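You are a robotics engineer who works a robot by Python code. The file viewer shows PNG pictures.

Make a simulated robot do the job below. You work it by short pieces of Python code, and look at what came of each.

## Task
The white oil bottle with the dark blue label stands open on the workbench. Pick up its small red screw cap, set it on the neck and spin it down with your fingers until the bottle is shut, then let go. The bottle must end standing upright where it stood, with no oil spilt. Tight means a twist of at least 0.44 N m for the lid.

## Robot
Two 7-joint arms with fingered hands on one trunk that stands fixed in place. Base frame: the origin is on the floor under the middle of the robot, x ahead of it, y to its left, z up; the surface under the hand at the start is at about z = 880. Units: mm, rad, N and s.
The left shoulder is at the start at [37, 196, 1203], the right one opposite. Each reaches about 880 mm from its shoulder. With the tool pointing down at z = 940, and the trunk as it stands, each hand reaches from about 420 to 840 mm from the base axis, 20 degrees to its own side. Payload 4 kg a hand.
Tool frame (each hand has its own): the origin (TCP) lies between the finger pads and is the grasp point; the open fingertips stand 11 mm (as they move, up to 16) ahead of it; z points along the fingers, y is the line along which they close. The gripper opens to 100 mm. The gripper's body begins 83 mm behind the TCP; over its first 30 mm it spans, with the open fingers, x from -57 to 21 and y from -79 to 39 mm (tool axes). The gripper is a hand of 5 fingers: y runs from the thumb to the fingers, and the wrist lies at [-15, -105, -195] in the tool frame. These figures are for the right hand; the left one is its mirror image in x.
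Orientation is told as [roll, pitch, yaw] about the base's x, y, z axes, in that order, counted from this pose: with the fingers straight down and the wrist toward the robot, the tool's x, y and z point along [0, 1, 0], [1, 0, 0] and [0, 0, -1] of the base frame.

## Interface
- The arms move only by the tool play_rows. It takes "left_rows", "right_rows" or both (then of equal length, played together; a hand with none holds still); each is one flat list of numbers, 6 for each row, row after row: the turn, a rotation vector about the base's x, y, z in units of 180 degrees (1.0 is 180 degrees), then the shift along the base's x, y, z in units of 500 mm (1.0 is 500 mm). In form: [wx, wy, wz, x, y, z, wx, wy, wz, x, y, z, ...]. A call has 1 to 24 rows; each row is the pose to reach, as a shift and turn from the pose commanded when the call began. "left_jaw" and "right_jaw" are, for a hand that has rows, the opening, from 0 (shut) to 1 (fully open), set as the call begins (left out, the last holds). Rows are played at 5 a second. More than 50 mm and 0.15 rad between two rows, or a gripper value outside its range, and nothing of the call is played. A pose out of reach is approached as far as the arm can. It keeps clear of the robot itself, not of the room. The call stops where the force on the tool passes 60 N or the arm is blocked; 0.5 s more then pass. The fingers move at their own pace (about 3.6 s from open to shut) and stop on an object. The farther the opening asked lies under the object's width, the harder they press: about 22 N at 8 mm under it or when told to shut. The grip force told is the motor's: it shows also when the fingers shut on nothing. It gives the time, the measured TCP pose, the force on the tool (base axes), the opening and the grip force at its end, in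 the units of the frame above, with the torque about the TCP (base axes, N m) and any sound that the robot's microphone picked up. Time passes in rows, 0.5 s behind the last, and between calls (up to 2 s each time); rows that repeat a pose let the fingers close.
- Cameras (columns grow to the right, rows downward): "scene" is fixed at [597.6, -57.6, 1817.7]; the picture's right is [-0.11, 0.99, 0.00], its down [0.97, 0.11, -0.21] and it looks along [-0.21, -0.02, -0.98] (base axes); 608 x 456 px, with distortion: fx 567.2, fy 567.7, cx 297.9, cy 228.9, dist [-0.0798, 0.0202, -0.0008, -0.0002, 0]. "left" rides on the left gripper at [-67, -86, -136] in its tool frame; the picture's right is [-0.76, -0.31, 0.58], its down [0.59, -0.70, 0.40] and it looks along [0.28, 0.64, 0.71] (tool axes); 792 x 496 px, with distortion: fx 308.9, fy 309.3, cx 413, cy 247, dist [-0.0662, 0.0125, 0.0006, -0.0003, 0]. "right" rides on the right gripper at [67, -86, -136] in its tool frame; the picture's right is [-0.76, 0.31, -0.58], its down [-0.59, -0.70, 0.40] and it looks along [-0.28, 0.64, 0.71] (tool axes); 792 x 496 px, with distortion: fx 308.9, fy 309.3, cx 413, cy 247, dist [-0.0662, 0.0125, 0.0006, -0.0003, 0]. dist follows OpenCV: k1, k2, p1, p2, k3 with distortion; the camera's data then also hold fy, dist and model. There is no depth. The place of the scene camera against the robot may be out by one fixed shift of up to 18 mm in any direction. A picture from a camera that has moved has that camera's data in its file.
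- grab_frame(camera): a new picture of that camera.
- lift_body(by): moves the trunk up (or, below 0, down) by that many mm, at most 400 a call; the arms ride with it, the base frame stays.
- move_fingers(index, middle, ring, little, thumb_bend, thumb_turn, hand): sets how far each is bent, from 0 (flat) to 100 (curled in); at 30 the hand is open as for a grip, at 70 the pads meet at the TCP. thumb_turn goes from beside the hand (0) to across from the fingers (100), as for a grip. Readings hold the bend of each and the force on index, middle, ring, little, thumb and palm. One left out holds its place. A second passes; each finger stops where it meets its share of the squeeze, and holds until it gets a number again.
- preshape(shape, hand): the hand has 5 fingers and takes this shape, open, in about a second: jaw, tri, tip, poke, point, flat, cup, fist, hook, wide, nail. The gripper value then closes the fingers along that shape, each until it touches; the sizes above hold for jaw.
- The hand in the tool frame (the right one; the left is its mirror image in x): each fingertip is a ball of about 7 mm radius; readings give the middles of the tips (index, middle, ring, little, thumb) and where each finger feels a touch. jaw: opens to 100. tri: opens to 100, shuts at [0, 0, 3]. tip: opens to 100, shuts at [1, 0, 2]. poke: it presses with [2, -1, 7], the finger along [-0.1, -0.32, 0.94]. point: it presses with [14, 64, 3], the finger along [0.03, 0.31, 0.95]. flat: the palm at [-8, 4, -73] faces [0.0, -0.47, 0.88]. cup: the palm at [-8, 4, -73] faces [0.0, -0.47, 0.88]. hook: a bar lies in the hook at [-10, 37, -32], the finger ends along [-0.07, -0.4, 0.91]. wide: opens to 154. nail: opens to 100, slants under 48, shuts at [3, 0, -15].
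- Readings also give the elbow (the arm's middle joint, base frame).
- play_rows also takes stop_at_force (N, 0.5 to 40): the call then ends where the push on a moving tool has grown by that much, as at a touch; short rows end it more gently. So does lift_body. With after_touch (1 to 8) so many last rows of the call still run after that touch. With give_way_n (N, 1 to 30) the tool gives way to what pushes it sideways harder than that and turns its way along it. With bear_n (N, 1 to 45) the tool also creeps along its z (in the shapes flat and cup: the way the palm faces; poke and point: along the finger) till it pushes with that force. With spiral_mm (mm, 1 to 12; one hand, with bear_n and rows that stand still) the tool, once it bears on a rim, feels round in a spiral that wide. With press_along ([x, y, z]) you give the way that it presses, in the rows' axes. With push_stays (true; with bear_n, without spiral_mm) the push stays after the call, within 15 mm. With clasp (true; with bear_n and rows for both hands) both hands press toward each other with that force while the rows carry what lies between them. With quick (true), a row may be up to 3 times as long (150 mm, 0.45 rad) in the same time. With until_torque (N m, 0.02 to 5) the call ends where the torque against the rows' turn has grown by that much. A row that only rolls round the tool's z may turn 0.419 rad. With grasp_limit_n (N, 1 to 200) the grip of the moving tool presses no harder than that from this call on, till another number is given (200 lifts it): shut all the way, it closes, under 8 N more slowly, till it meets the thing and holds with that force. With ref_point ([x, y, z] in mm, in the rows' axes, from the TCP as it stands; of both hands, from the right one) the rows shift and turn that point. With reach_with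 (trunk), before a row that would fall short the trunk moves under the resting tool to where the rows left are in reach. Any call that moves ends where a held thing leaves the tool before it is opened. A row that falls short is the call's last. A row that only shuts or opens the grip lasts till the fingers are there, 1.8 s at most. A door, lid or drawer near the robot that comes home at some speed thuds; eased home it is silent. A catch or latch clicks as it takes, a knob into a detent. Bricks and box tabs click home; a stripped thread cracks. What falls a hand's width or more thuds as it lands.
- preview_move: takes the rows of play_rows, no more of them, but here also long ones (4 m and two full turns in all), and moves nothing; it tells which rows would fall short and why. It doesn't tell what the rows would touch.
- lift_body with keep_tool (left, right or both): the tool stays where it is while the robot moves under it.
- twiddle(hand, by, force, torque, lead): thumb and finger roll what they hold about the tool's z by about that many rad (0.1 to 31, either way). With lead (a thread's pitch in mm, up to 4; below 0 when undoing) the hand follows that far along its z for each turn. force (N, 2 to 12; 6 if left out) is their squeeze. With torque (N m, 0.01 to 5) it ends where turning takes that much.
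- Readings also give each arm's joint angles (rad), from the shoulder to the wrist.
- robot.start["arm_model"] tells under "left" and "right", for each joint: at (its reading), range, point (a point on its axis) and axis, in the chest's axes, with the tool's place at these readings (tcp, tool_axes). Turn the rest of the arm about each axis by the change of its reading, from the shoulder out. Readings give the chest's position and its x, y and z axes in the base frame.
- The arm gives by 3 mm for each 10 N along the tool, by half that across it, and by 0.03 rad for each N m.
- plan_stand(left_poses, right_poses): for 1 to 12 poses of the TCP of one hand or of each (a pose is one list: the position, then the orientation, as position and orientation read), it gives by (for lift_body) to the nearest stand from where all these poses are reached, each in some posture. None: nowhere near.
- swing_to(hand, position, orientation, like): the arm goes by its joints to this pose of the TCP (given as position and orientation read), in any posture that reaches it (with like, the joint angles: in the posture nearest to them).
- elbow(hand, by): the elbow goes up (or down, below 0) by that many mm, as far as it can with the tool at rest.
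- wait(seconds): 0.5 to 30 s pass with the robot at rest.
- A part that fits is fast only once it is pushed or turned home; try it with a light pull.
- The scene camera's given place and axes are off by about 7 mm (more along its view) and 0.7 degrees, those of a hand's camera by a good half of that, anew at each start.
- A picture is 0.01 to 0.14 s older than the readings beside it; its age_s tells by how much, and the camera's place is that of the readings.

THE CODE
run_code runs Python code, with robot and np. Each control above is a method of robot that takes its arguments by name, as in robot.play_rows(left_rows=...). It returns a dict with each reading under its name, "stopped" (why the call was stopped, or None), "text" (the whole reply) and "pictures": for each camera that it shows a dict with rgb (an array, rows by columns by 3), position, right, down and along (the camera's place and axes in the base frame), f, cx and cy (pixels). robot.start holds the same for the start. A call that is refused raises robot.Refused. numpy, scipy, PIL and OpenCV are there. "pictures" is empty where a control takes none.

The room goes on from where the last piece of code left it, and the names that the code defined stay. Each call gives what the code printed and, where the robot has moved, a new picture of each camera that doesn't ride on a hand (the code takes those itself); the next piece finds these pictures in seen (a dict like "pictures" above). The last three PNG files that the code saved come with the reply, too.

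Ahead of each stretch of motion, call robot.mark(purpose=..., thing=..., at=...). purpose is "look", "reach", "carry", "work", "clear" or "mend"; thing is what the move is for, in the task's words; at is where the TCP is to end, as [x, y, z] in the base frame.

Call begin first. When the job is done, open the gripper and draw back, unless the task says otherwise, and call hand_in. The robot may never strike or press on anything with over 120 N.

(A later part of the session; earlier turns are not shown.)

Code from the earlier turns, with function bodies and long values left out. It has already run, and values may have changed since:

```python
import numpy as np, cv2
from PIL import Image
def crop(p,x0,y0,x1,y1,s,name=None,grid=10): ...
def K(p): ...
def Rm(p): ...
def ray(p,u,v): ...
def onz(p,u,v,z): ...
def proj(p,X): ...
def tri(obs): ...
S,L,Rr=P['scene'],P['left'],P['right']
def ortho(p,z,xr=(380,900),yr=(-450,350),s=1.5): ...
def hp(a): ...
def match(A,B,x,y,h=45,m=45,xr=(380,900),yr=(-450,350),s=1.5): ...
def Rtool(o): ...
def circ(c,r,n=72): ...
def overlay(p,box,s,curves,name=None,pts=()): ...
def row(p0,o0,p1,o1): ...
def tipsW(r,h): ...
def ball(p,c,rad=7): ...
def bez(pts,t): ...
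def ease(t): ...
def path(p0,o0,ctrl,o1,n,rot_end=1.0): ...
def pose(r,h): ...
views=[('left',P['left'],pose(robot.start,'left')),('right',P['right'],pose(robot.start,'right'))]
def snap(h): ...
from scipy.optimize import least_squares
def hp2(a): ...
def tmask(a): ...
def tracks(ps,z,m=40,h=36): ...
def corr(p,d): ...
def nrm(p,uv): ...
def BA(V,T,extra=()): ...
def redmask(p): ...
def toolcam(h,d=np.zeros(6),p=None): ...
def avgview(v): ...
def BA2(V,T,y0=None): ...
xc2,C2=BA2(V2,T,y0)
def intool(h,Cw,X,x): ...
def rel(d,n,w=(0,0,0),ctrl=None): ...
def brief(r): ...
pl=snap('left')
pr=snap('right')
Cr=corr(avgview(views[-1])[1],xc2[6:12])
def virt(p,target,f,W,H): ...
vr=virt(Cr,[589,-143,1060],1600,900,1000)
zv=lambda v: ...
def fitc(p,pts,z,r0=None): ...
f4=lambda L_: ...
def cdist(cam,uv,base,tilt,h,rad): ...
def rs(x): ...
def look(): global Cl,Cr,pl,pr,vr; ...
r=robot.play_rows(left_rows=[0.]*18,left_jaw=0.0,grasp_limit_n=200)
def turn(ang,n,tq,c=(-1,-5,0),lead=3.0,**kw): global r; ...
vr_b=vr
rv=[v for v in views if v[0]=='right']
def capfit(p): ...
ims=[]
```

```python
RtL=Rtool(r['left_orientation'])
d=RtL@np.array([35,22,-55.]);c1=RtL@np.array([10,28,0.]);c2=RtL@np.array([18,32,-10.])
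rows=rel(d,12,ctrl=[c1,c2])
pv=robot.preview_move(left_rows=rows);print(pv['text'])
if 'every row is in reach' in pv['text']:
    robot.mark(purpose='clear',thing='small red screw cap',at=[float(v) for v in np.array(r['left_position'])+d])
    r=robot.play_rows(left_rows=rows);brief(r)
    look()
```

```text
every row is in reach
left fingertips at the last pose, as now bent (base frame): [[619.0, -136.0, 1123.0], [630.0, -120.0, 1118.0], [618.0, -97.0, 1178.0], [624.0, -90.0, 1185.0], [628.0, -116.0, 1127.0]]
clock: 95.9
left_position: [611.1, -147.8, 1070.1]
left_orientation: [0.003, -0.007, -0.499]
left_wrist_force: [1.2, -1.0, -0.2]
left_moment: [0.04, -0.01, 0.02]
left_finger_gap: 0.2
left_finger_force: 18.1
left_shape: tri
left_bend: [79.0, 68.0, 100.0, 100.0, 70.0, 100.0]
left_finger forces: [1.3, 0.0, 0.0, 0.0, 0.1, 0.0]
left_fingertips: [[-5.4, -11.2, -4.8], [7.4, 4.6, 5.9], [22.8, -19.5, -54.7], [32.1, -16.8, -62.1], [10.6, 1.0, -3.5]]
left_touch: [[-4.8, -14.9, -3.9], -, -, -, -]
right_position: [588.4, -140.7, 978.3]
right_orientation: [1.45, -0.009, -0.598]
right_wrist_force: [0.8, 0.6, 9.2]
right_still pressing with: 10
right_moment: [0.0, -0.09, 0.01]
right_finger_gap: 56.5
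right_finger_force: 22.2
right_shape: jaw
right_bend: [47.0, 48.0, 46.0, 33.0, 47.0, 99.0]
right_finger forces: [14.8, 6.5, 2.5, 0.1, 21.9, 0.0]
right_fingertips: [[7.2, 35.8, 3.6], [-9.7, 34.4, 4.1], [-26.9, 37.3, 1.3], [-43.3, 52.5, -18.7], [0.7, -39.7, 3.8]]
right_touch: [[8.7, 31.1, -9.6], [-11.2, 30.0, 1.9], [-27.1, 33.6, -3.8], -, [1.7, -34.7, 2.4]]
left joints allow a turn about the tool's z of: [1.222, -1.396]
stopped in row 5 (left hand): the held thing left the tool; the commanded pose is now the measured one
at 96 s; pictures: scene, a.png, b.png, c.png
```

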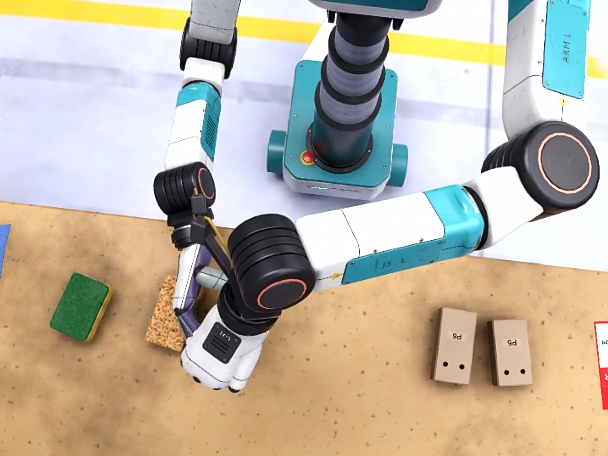

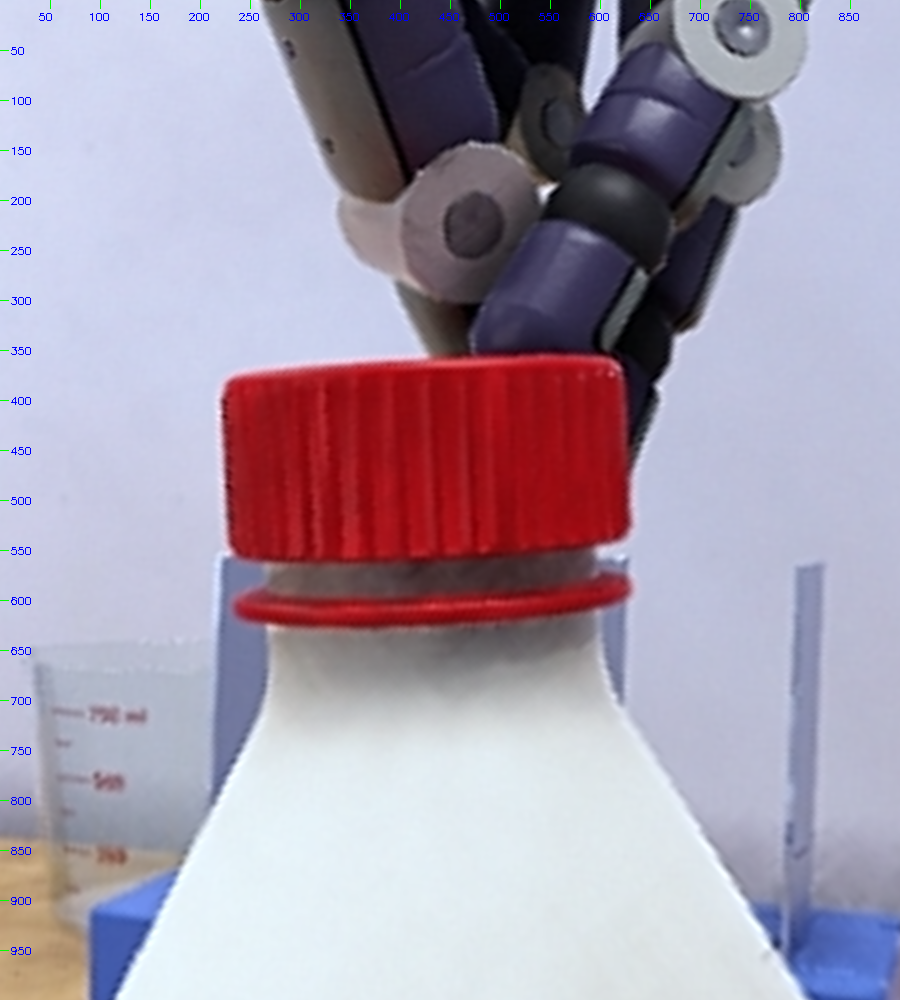

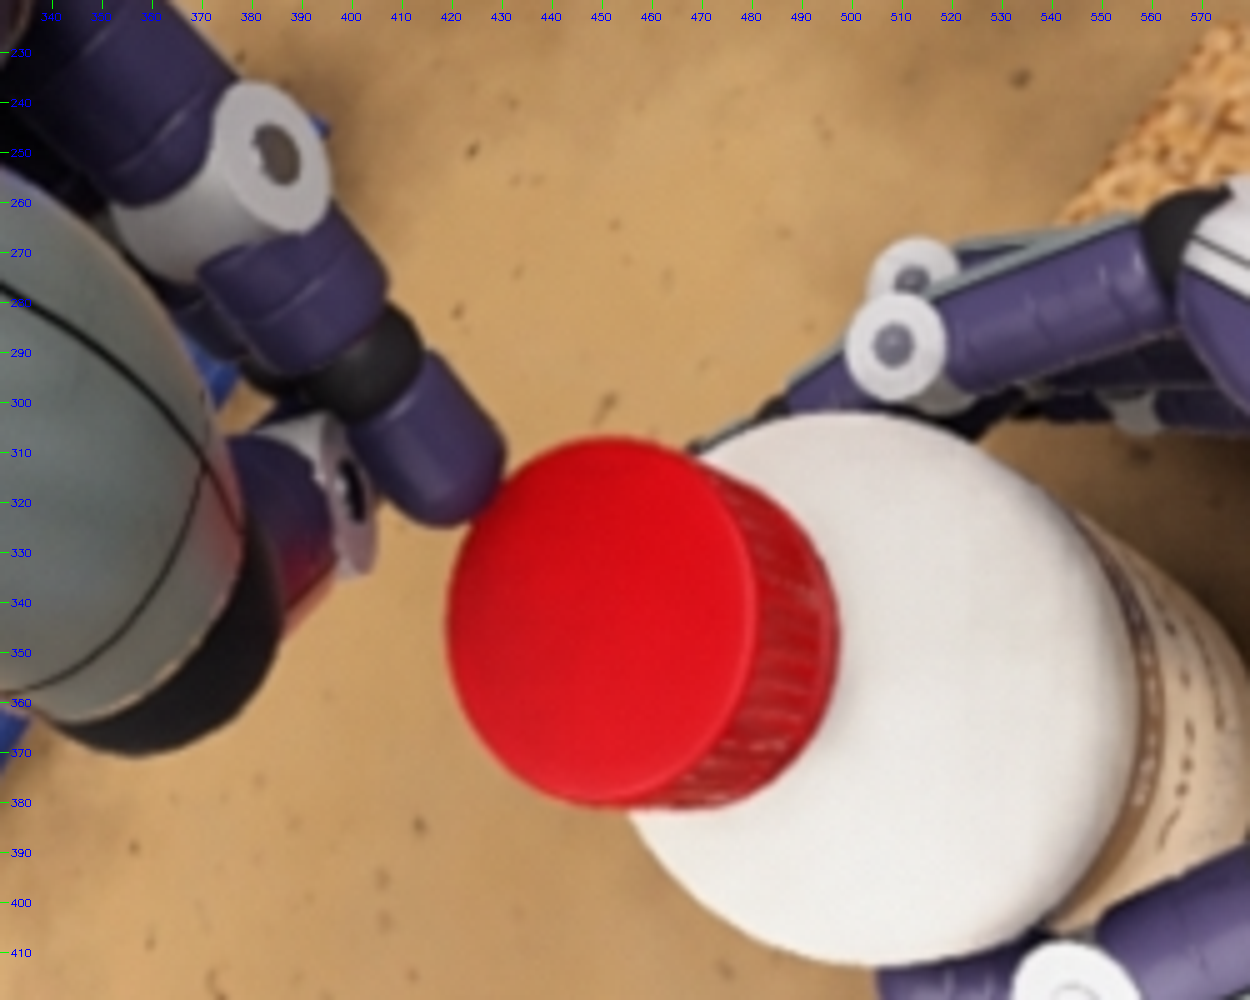

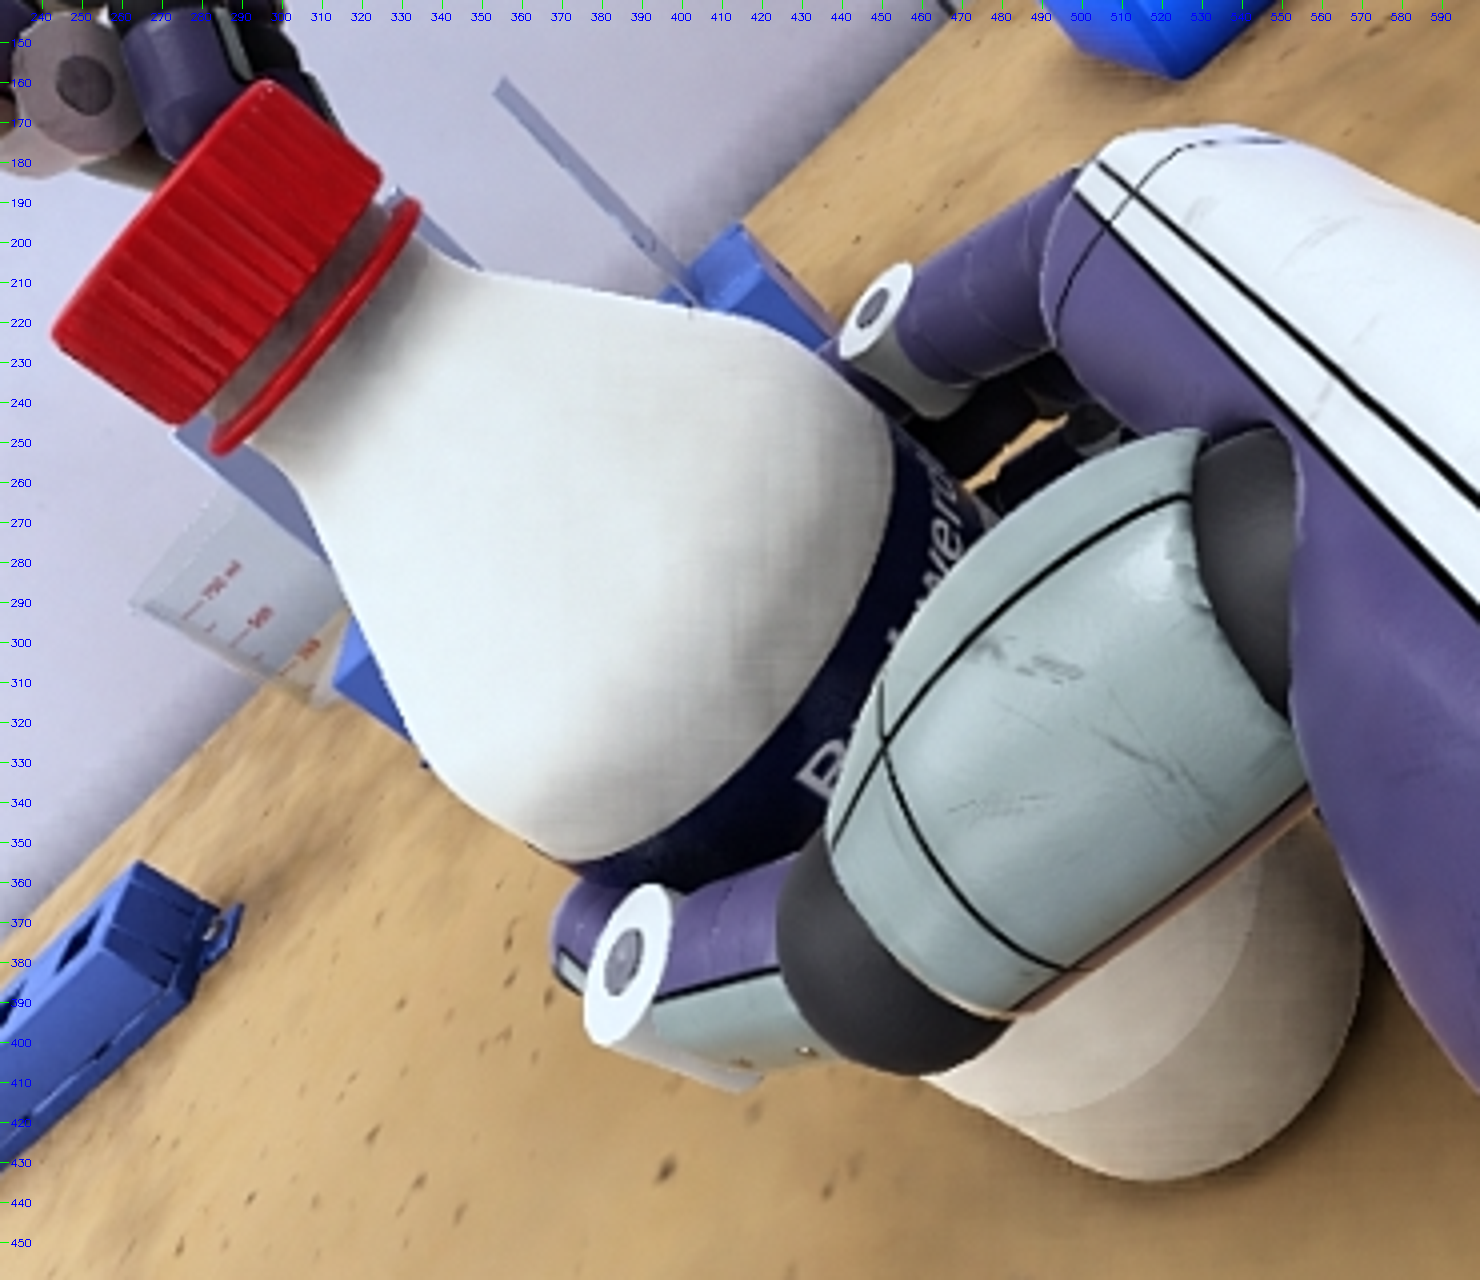

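```python
p0=np.array(r['left_position']);tgt=np.array([545,110,1150.])
rows=path(p0,r['left_orientation'],[p0+[12,12,60],[600,-40,1160],tgt],[0,0,-0.3],12)
pv=robot.preview_move(left_rows=rows);print(pv['text'])
if 'every row is in reach' in pv['text']:
    robot.mark(purpose='clear',thing='small red screw cap',at=[545,110,1150])
    r=robot.play_rows(left_rows=rows,left_jaw=1.0);brief(r)
    look();crop(pl,0,0,792,496,2,'b.png',50)
```

```text
every row is in reach
left fingertips at the last pose, as now bent (base frame): [[535.0, 106.0, 1156.0], [553.0, 120.0, 1146.0], [532.0, 138.0, 1209.0], [538.0, 145.0, 1217.0], [546.0, 118.0, 1154.0]]
clock: 99.2
left_position: [544.8, 109.0, 1150.8]
left_orientation: [-0.006, 0.002, -0.298]
left_wrist_force: [1.3, 0.1, 0.3]
left_moment: [0.03, 0.02, 0.01]
left_finger_gap: 98.6
left_finger_force: 0.1
left_shape: tri
left_bend: [30.0, 30.0, 94.0, 96.0, 31.0, 98.0]
left_finger forces: [0.1, 0.1, 0.0, 0.1, 0.0, 0.0]
left_fingertips: [[-8.6, 56.2, 0.0], [9.0, 57.3, 3.6], [24.4, -16.9, -41.2], [33.5, -16.2, -48.6], [0.4, -57.6, 2.6]]
right_position: [588.0, -140.3, 978.7]
right_orientation: [1.45, 0.003, -0.599]
right_wrist_force: [0.6, 0.6, 11.3]
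right_still pressing with: 10
right_moment: [0.31, 0.21, -0.05]
right_finger_gap: 57.3
right_finger_force: 22.1
right_shape: jaw
right_bend: [47.0, 48.0, 46.0, 33.0, 46.0, 100.0]
right_finger forces: [15.3, 6.2, 2.9, 0.0, 23.5, 0.0]
right_fingertips: [[7.2, 35.8, 3.6], [-9.7, 34.4, 4.1], [-25.3, 36.9, 0.0], [-43.3, 52.5, -18.7], [-0.9, -39.6, 3.5]]
right_touch: [[8.5, 31.2, -10.1], [-11.2, 30.0, 2.0], [-26.3, 32.6, -3.5], -, [-1.0, -35.6, 2.5]]
left joints allow a turn about the tool's z of: [2.443, -2.618]
at 99 s; pictures: scene, a.png, c.png, b.png
```

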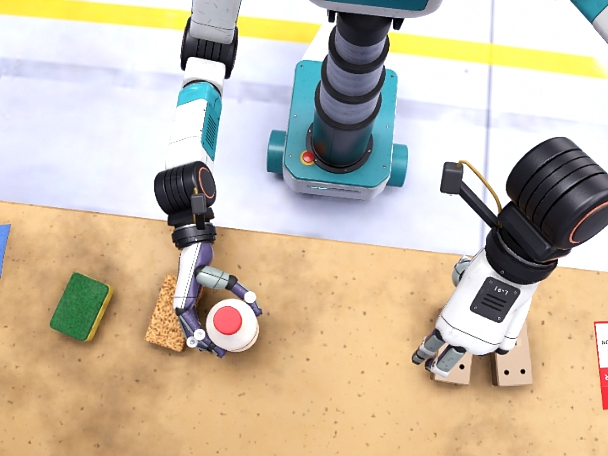

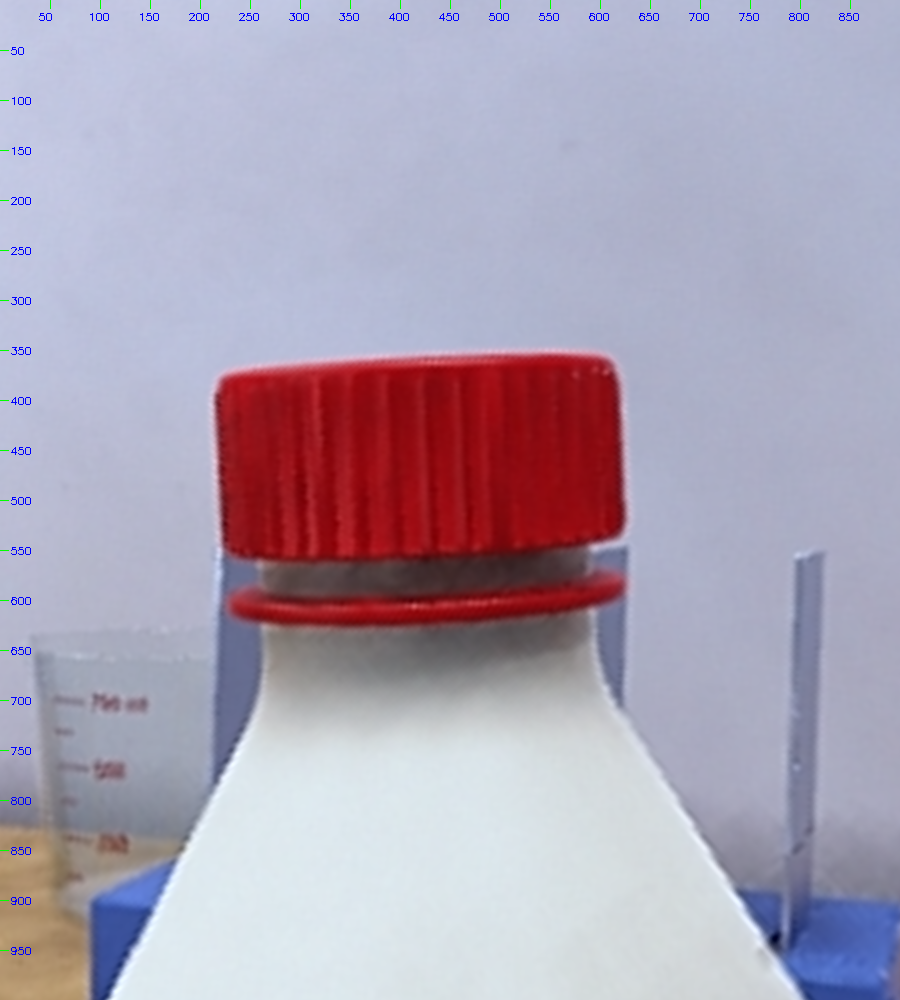

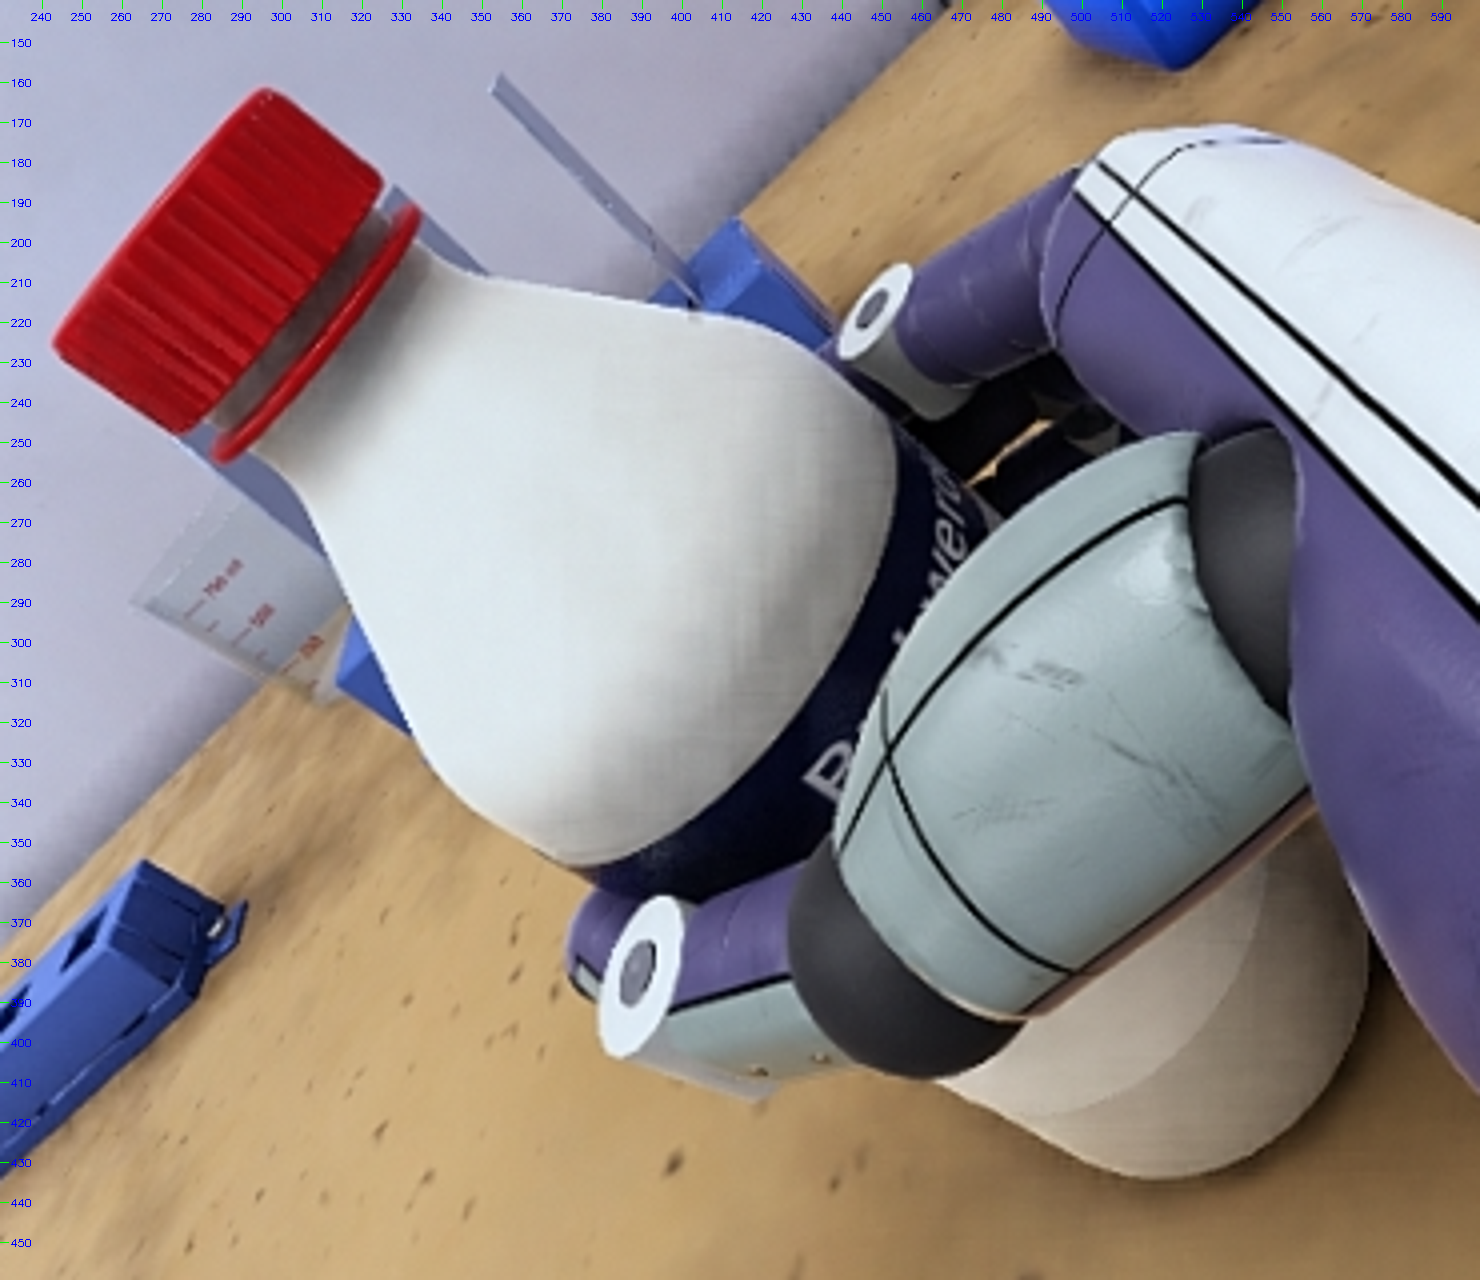

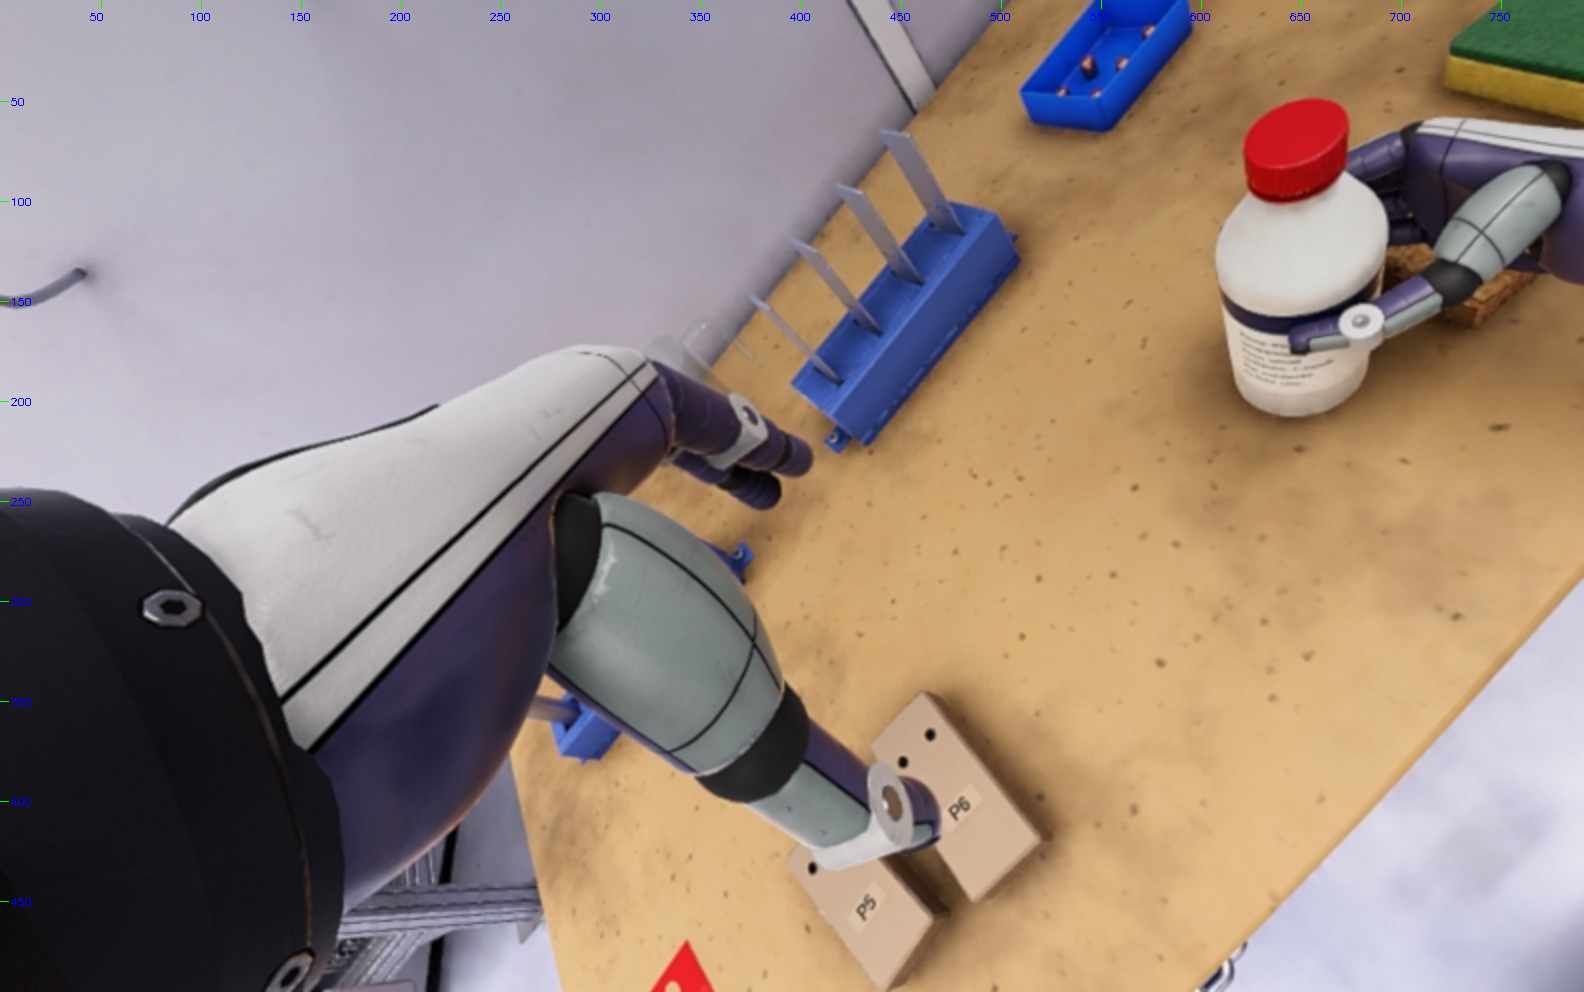

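```python
HS=dict(ring=171.45,lt=112.8,lb=32.46,b=1.5);RR=dict(ring=18.58,lt=35.6,lb=35.6,b=35.26)
pts={'ring':f4([(216,461),(416,205),(328,345)]),'lt':f4([(570,864),(660,840),(745,776),(830,665),(880,555),(896,460)]),'lb':f4([(1040,1113),(1120,1090),(1195,1022),(1245,945),(1264,870)]),'b':f4([(1100,1163),(1165,1179),(1250,1152),(1325,1085),(1364,990),(1367,930)])}
s=least_squares(lambda x:np.concatenate([cdist(Cr,pts[k],x[:3],x[3:],HS[k],RR[k]) for k in pts]),[591,-145,881,-0.03,-0.05],x_scale=[1,1,1,.01,.01]);print(s.x,np.abs(s.fun).max(),np.degrees(np.linalg.norm(s.x[3:])))
t=s.x[3:]
assert np.linalg.norm(t)<0.12
d=np.array([-t[1]*100,t[0]*100,-0.5]);print(d)
robot.mark(purpose='mend',thing='white oil bottle',at=[float(v) for v in np.array(r['right_position'])+d])
r=robot.play_rows(right_rows=rel(d,5,w=(-t[0]*1.1,-t[1]*1.1,0)));brief(r)
look();crop(pl,560,20,792,240,4,'b.png',50);
```

```text
[ 588.3142 -149.6824  880.8619   -0.0371   -0.0406] 0.8593278610087486 3.1489112737578586
[ 4.0573 -3.7072 -0.5   ]
clock: 100.5
left_position: [545.0, 108.7, 1150.9]
left_orientation: [-0.004, 0.002, -0.298]
left_wrist_force: [-0.4, -0.1, -0.1]
left_moment: [0.02, -0.04, 0.01]
left_finger_gap: 98.6
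left_finger_force: 0.0
left_shape: tri
left_bend: [30.0, 30.0, 94.0, 96.0, 31.0, 98.0]
left_finger forces: [0.1, 0.1, 0.1, 0.1, 0.0, 0.1]
left_fingertips: [[-8.6, 56.2, 0.0], [9.0, 57.3, 3.6], [24.4, -16.9, -41.2], [33.5, -16.2, -48.6], [0.4, -57.6, 2.6]]
right_position: [592.1, -146.1, 978.0]
right_orientation: [1.461, 0.07, -0.594]
right_wrist_force: [0.1, 1.6, 9.2]
right_moment: [0.26, 0.21, -0.08]
right_finger_gap: 57.2
right_finger_force: 21.9
right_shape: jaw
right_bend: [48.0, 48.0, 46.0, 33.0, 46.0, 100.0]
right_finger forces: [14.0, 6.1, 3.2, 0.0, 23.9, 0.0]
right_fingertips: [[8.1, 34.6, 4.7], [-9.7, 34.4, 4.1], [-26.3, 38.6, 0.1], [-43.3, 52.5, -18.7], [-1.7, -39.9, 2.5]]
right_touch: [[9.0, 31.1, -10.1], [-11.5, 29.8, 2.0], [-26.7, 33.2, -3.6], -, [-2.0, -34.8, 2.1]]
right joints allow a turn about the tool's z of: [2.443, -5.76]
at 100 s; pictures: scene, a.png, c.png, b.png
```

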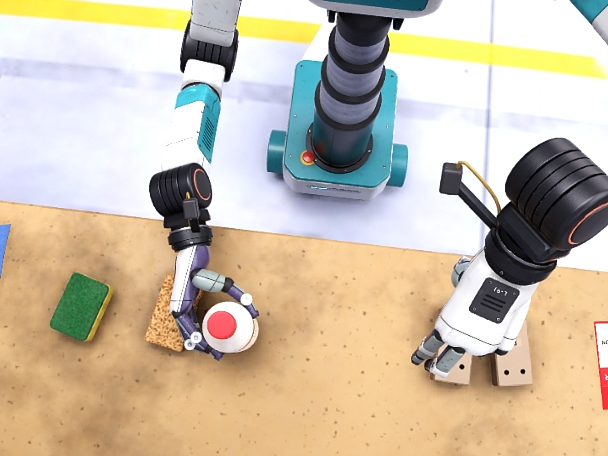

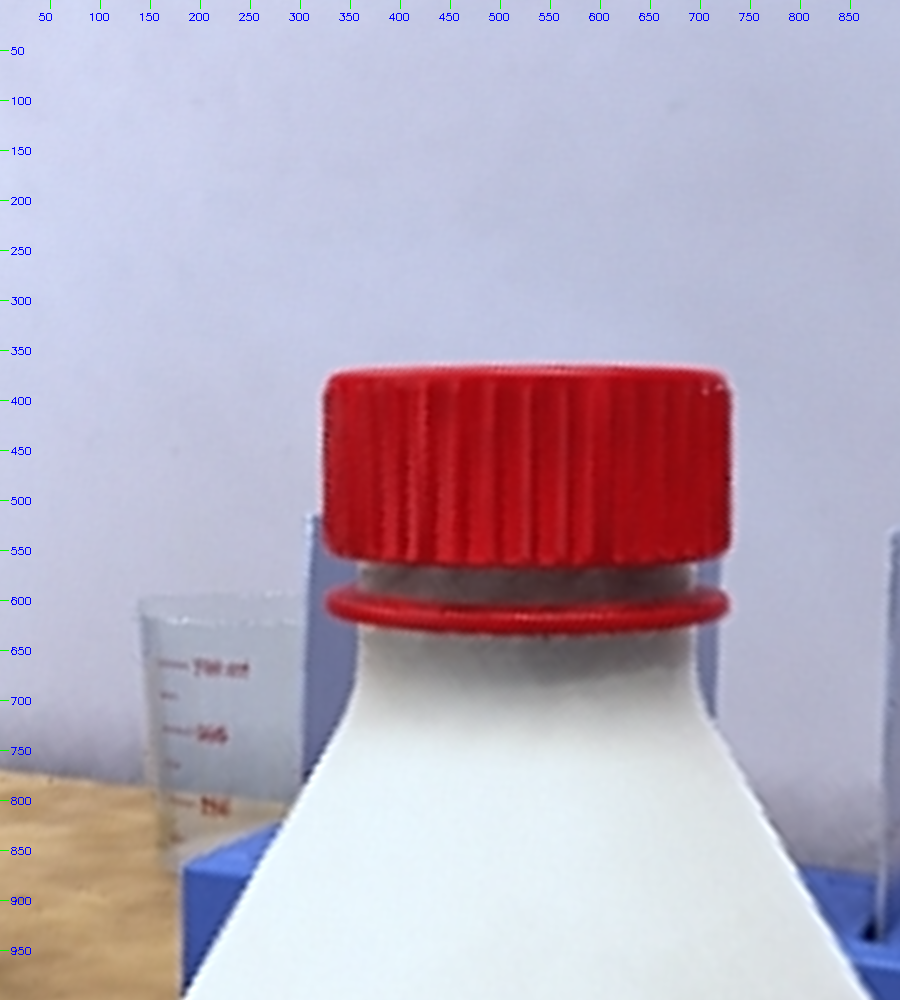

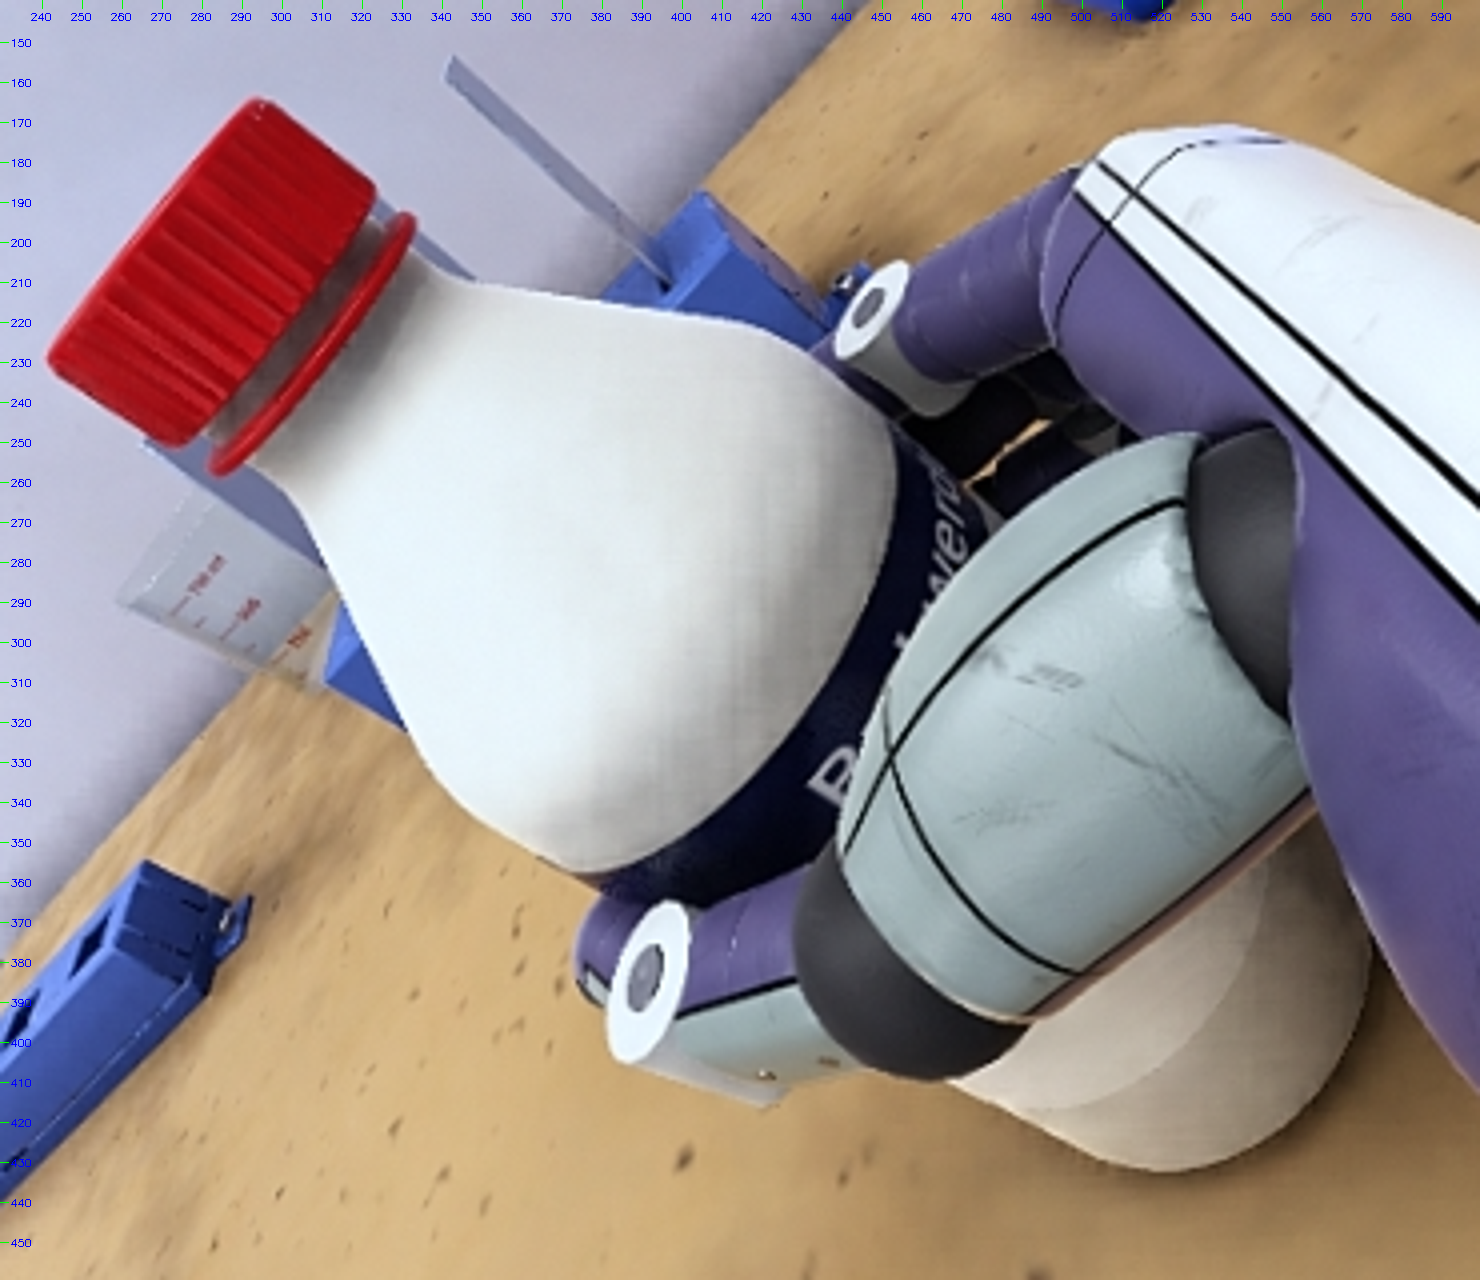

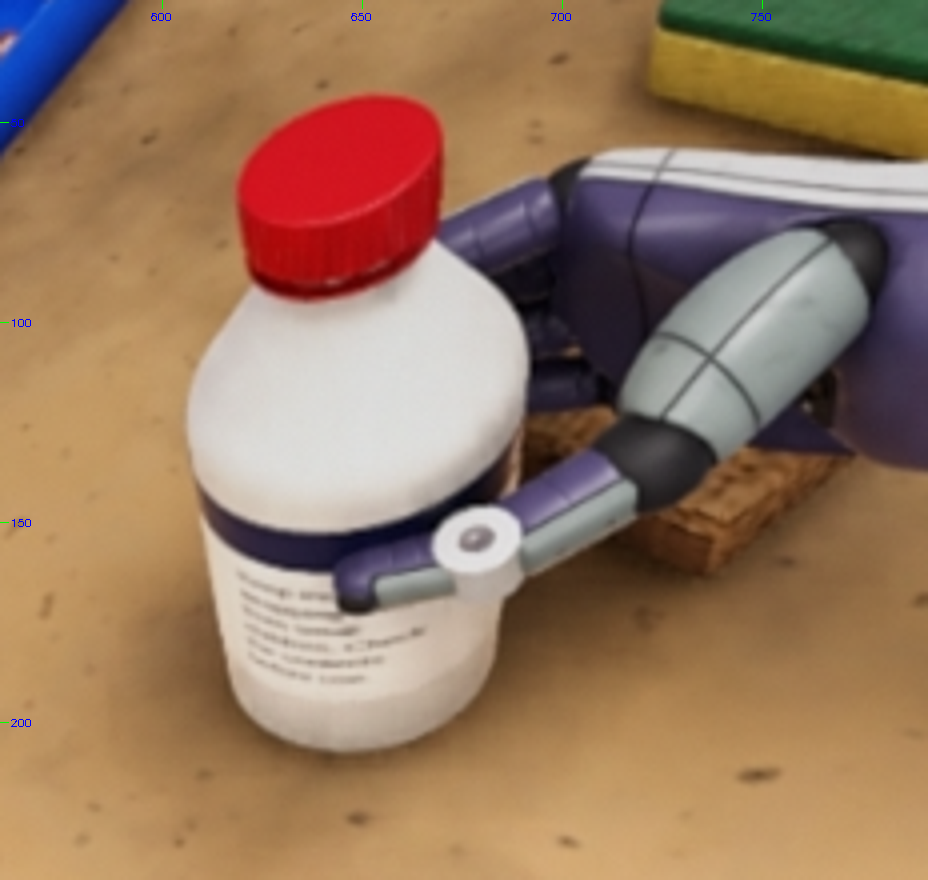

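```python
zR=Rtool(r['right_orientation'])[:,2].copy();zR[2]=0;zR/=np.linalg.norm(zR)
rows=[]
for z in (1,2,2.5,3,3,3,3): rows+=[0,0,0,0,0,z/500]
end=-150*zR+np.array([0,0,90.])
b=np.array(rel(end,10,ctrl=[-110*zR+np.array([0,0,5.])])).reshape(-1,6);b[:,5]+=3/500
rows+=[float(v) for v in b.ravel()]
pv=robot.preview_move(right_rows=rows);print(pv['text'])
if 'every row is in reach' in pv['text']:
    robot.mark(purpose='clear',thing='white oil bottle',at=[float(v) for v in np.array(r['right_position'])+end])
    r=robot.play_rows(right_rows=rows,right_jaw=1.0);brief(r)
    look();crop(pl,0,0,792,496,2,'b.png',50)
    v2=virt(Cr,[588,-148,985],1100,800,1100);crop(v2,0,0,800,1100,1,'c.png',50)
    sc=robot.grab_frame(camera='scene')['pictures']['scene']
    Image.fromarray(np.vstack([crop(S,30,250,570,400,3,None,50),crop(sc,30,250,570,400,3,None,50)])).save('a.png')
```

```text
every row is in reach
right fingertips at the last pose, as now bent (base frame): [[541.0, -286.0, 1070.0], [539.0, -287.0, 1052.0], [537.0, -293.0, 1036.0], [536.0, -319.0, 1021.0], [477.0, -246.0, 1065.0]]
clock: 104.3
left_position: [544.6, 108.6, 1151.7]
left_orientation: [-0.004, 0.003, -0.298]
left_wrist_force: [-0.3, -0.8, 0.8]
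left_moment: [0.03, -0.01, -0.03]
left_finger_gap: 98.6
left_finger_force: 0.1
left_shape: tri
left_bend: [30.0, 30.0, 94.0, 96.0, 31.0, 98.0]
left_finger forces: [0.0, 0.1, 0.0, 0.0, 0.0, 0.0]
left_fingertips: [[-8.6, 56.2, 0.0], [9.0, 57.3, 3.6], [24.4, -16.9, -41.2], [33.5, -16.2, -48.6], [0.4, -57.6, 2.6]]
right_position: [509.1, -270.0, 1064.0]
right_orientation: [1.448, 0.066, -0.593]
right_wrist_force: [0.3, 0.0, -0.1]
right_moment: [0.0, -0.01, 0.01]
right_finger_gap: 98.5
right_finger_force: 0.2
right_shape: jaw
right_bend: [30.0, 30.0, 30.0, 31.0, 31.0, 98.0]
right_finger forces: [0.0, 0.0, 0.0, 0.0, 0.0, 0.1]
right_fingertips: [[6.9, 54.6, -0.4], [-10.7, 56.5, 4.2], [-26.7, 58.8, -0.1], [-43.2, 53.3, -21.1], [-0.4, -57.6, 2.4]]
right joints allow a turn about the tool's z of: [2.094, -0.349]
at 104 s; pictures: scene, b.png, c.png, a.png
```

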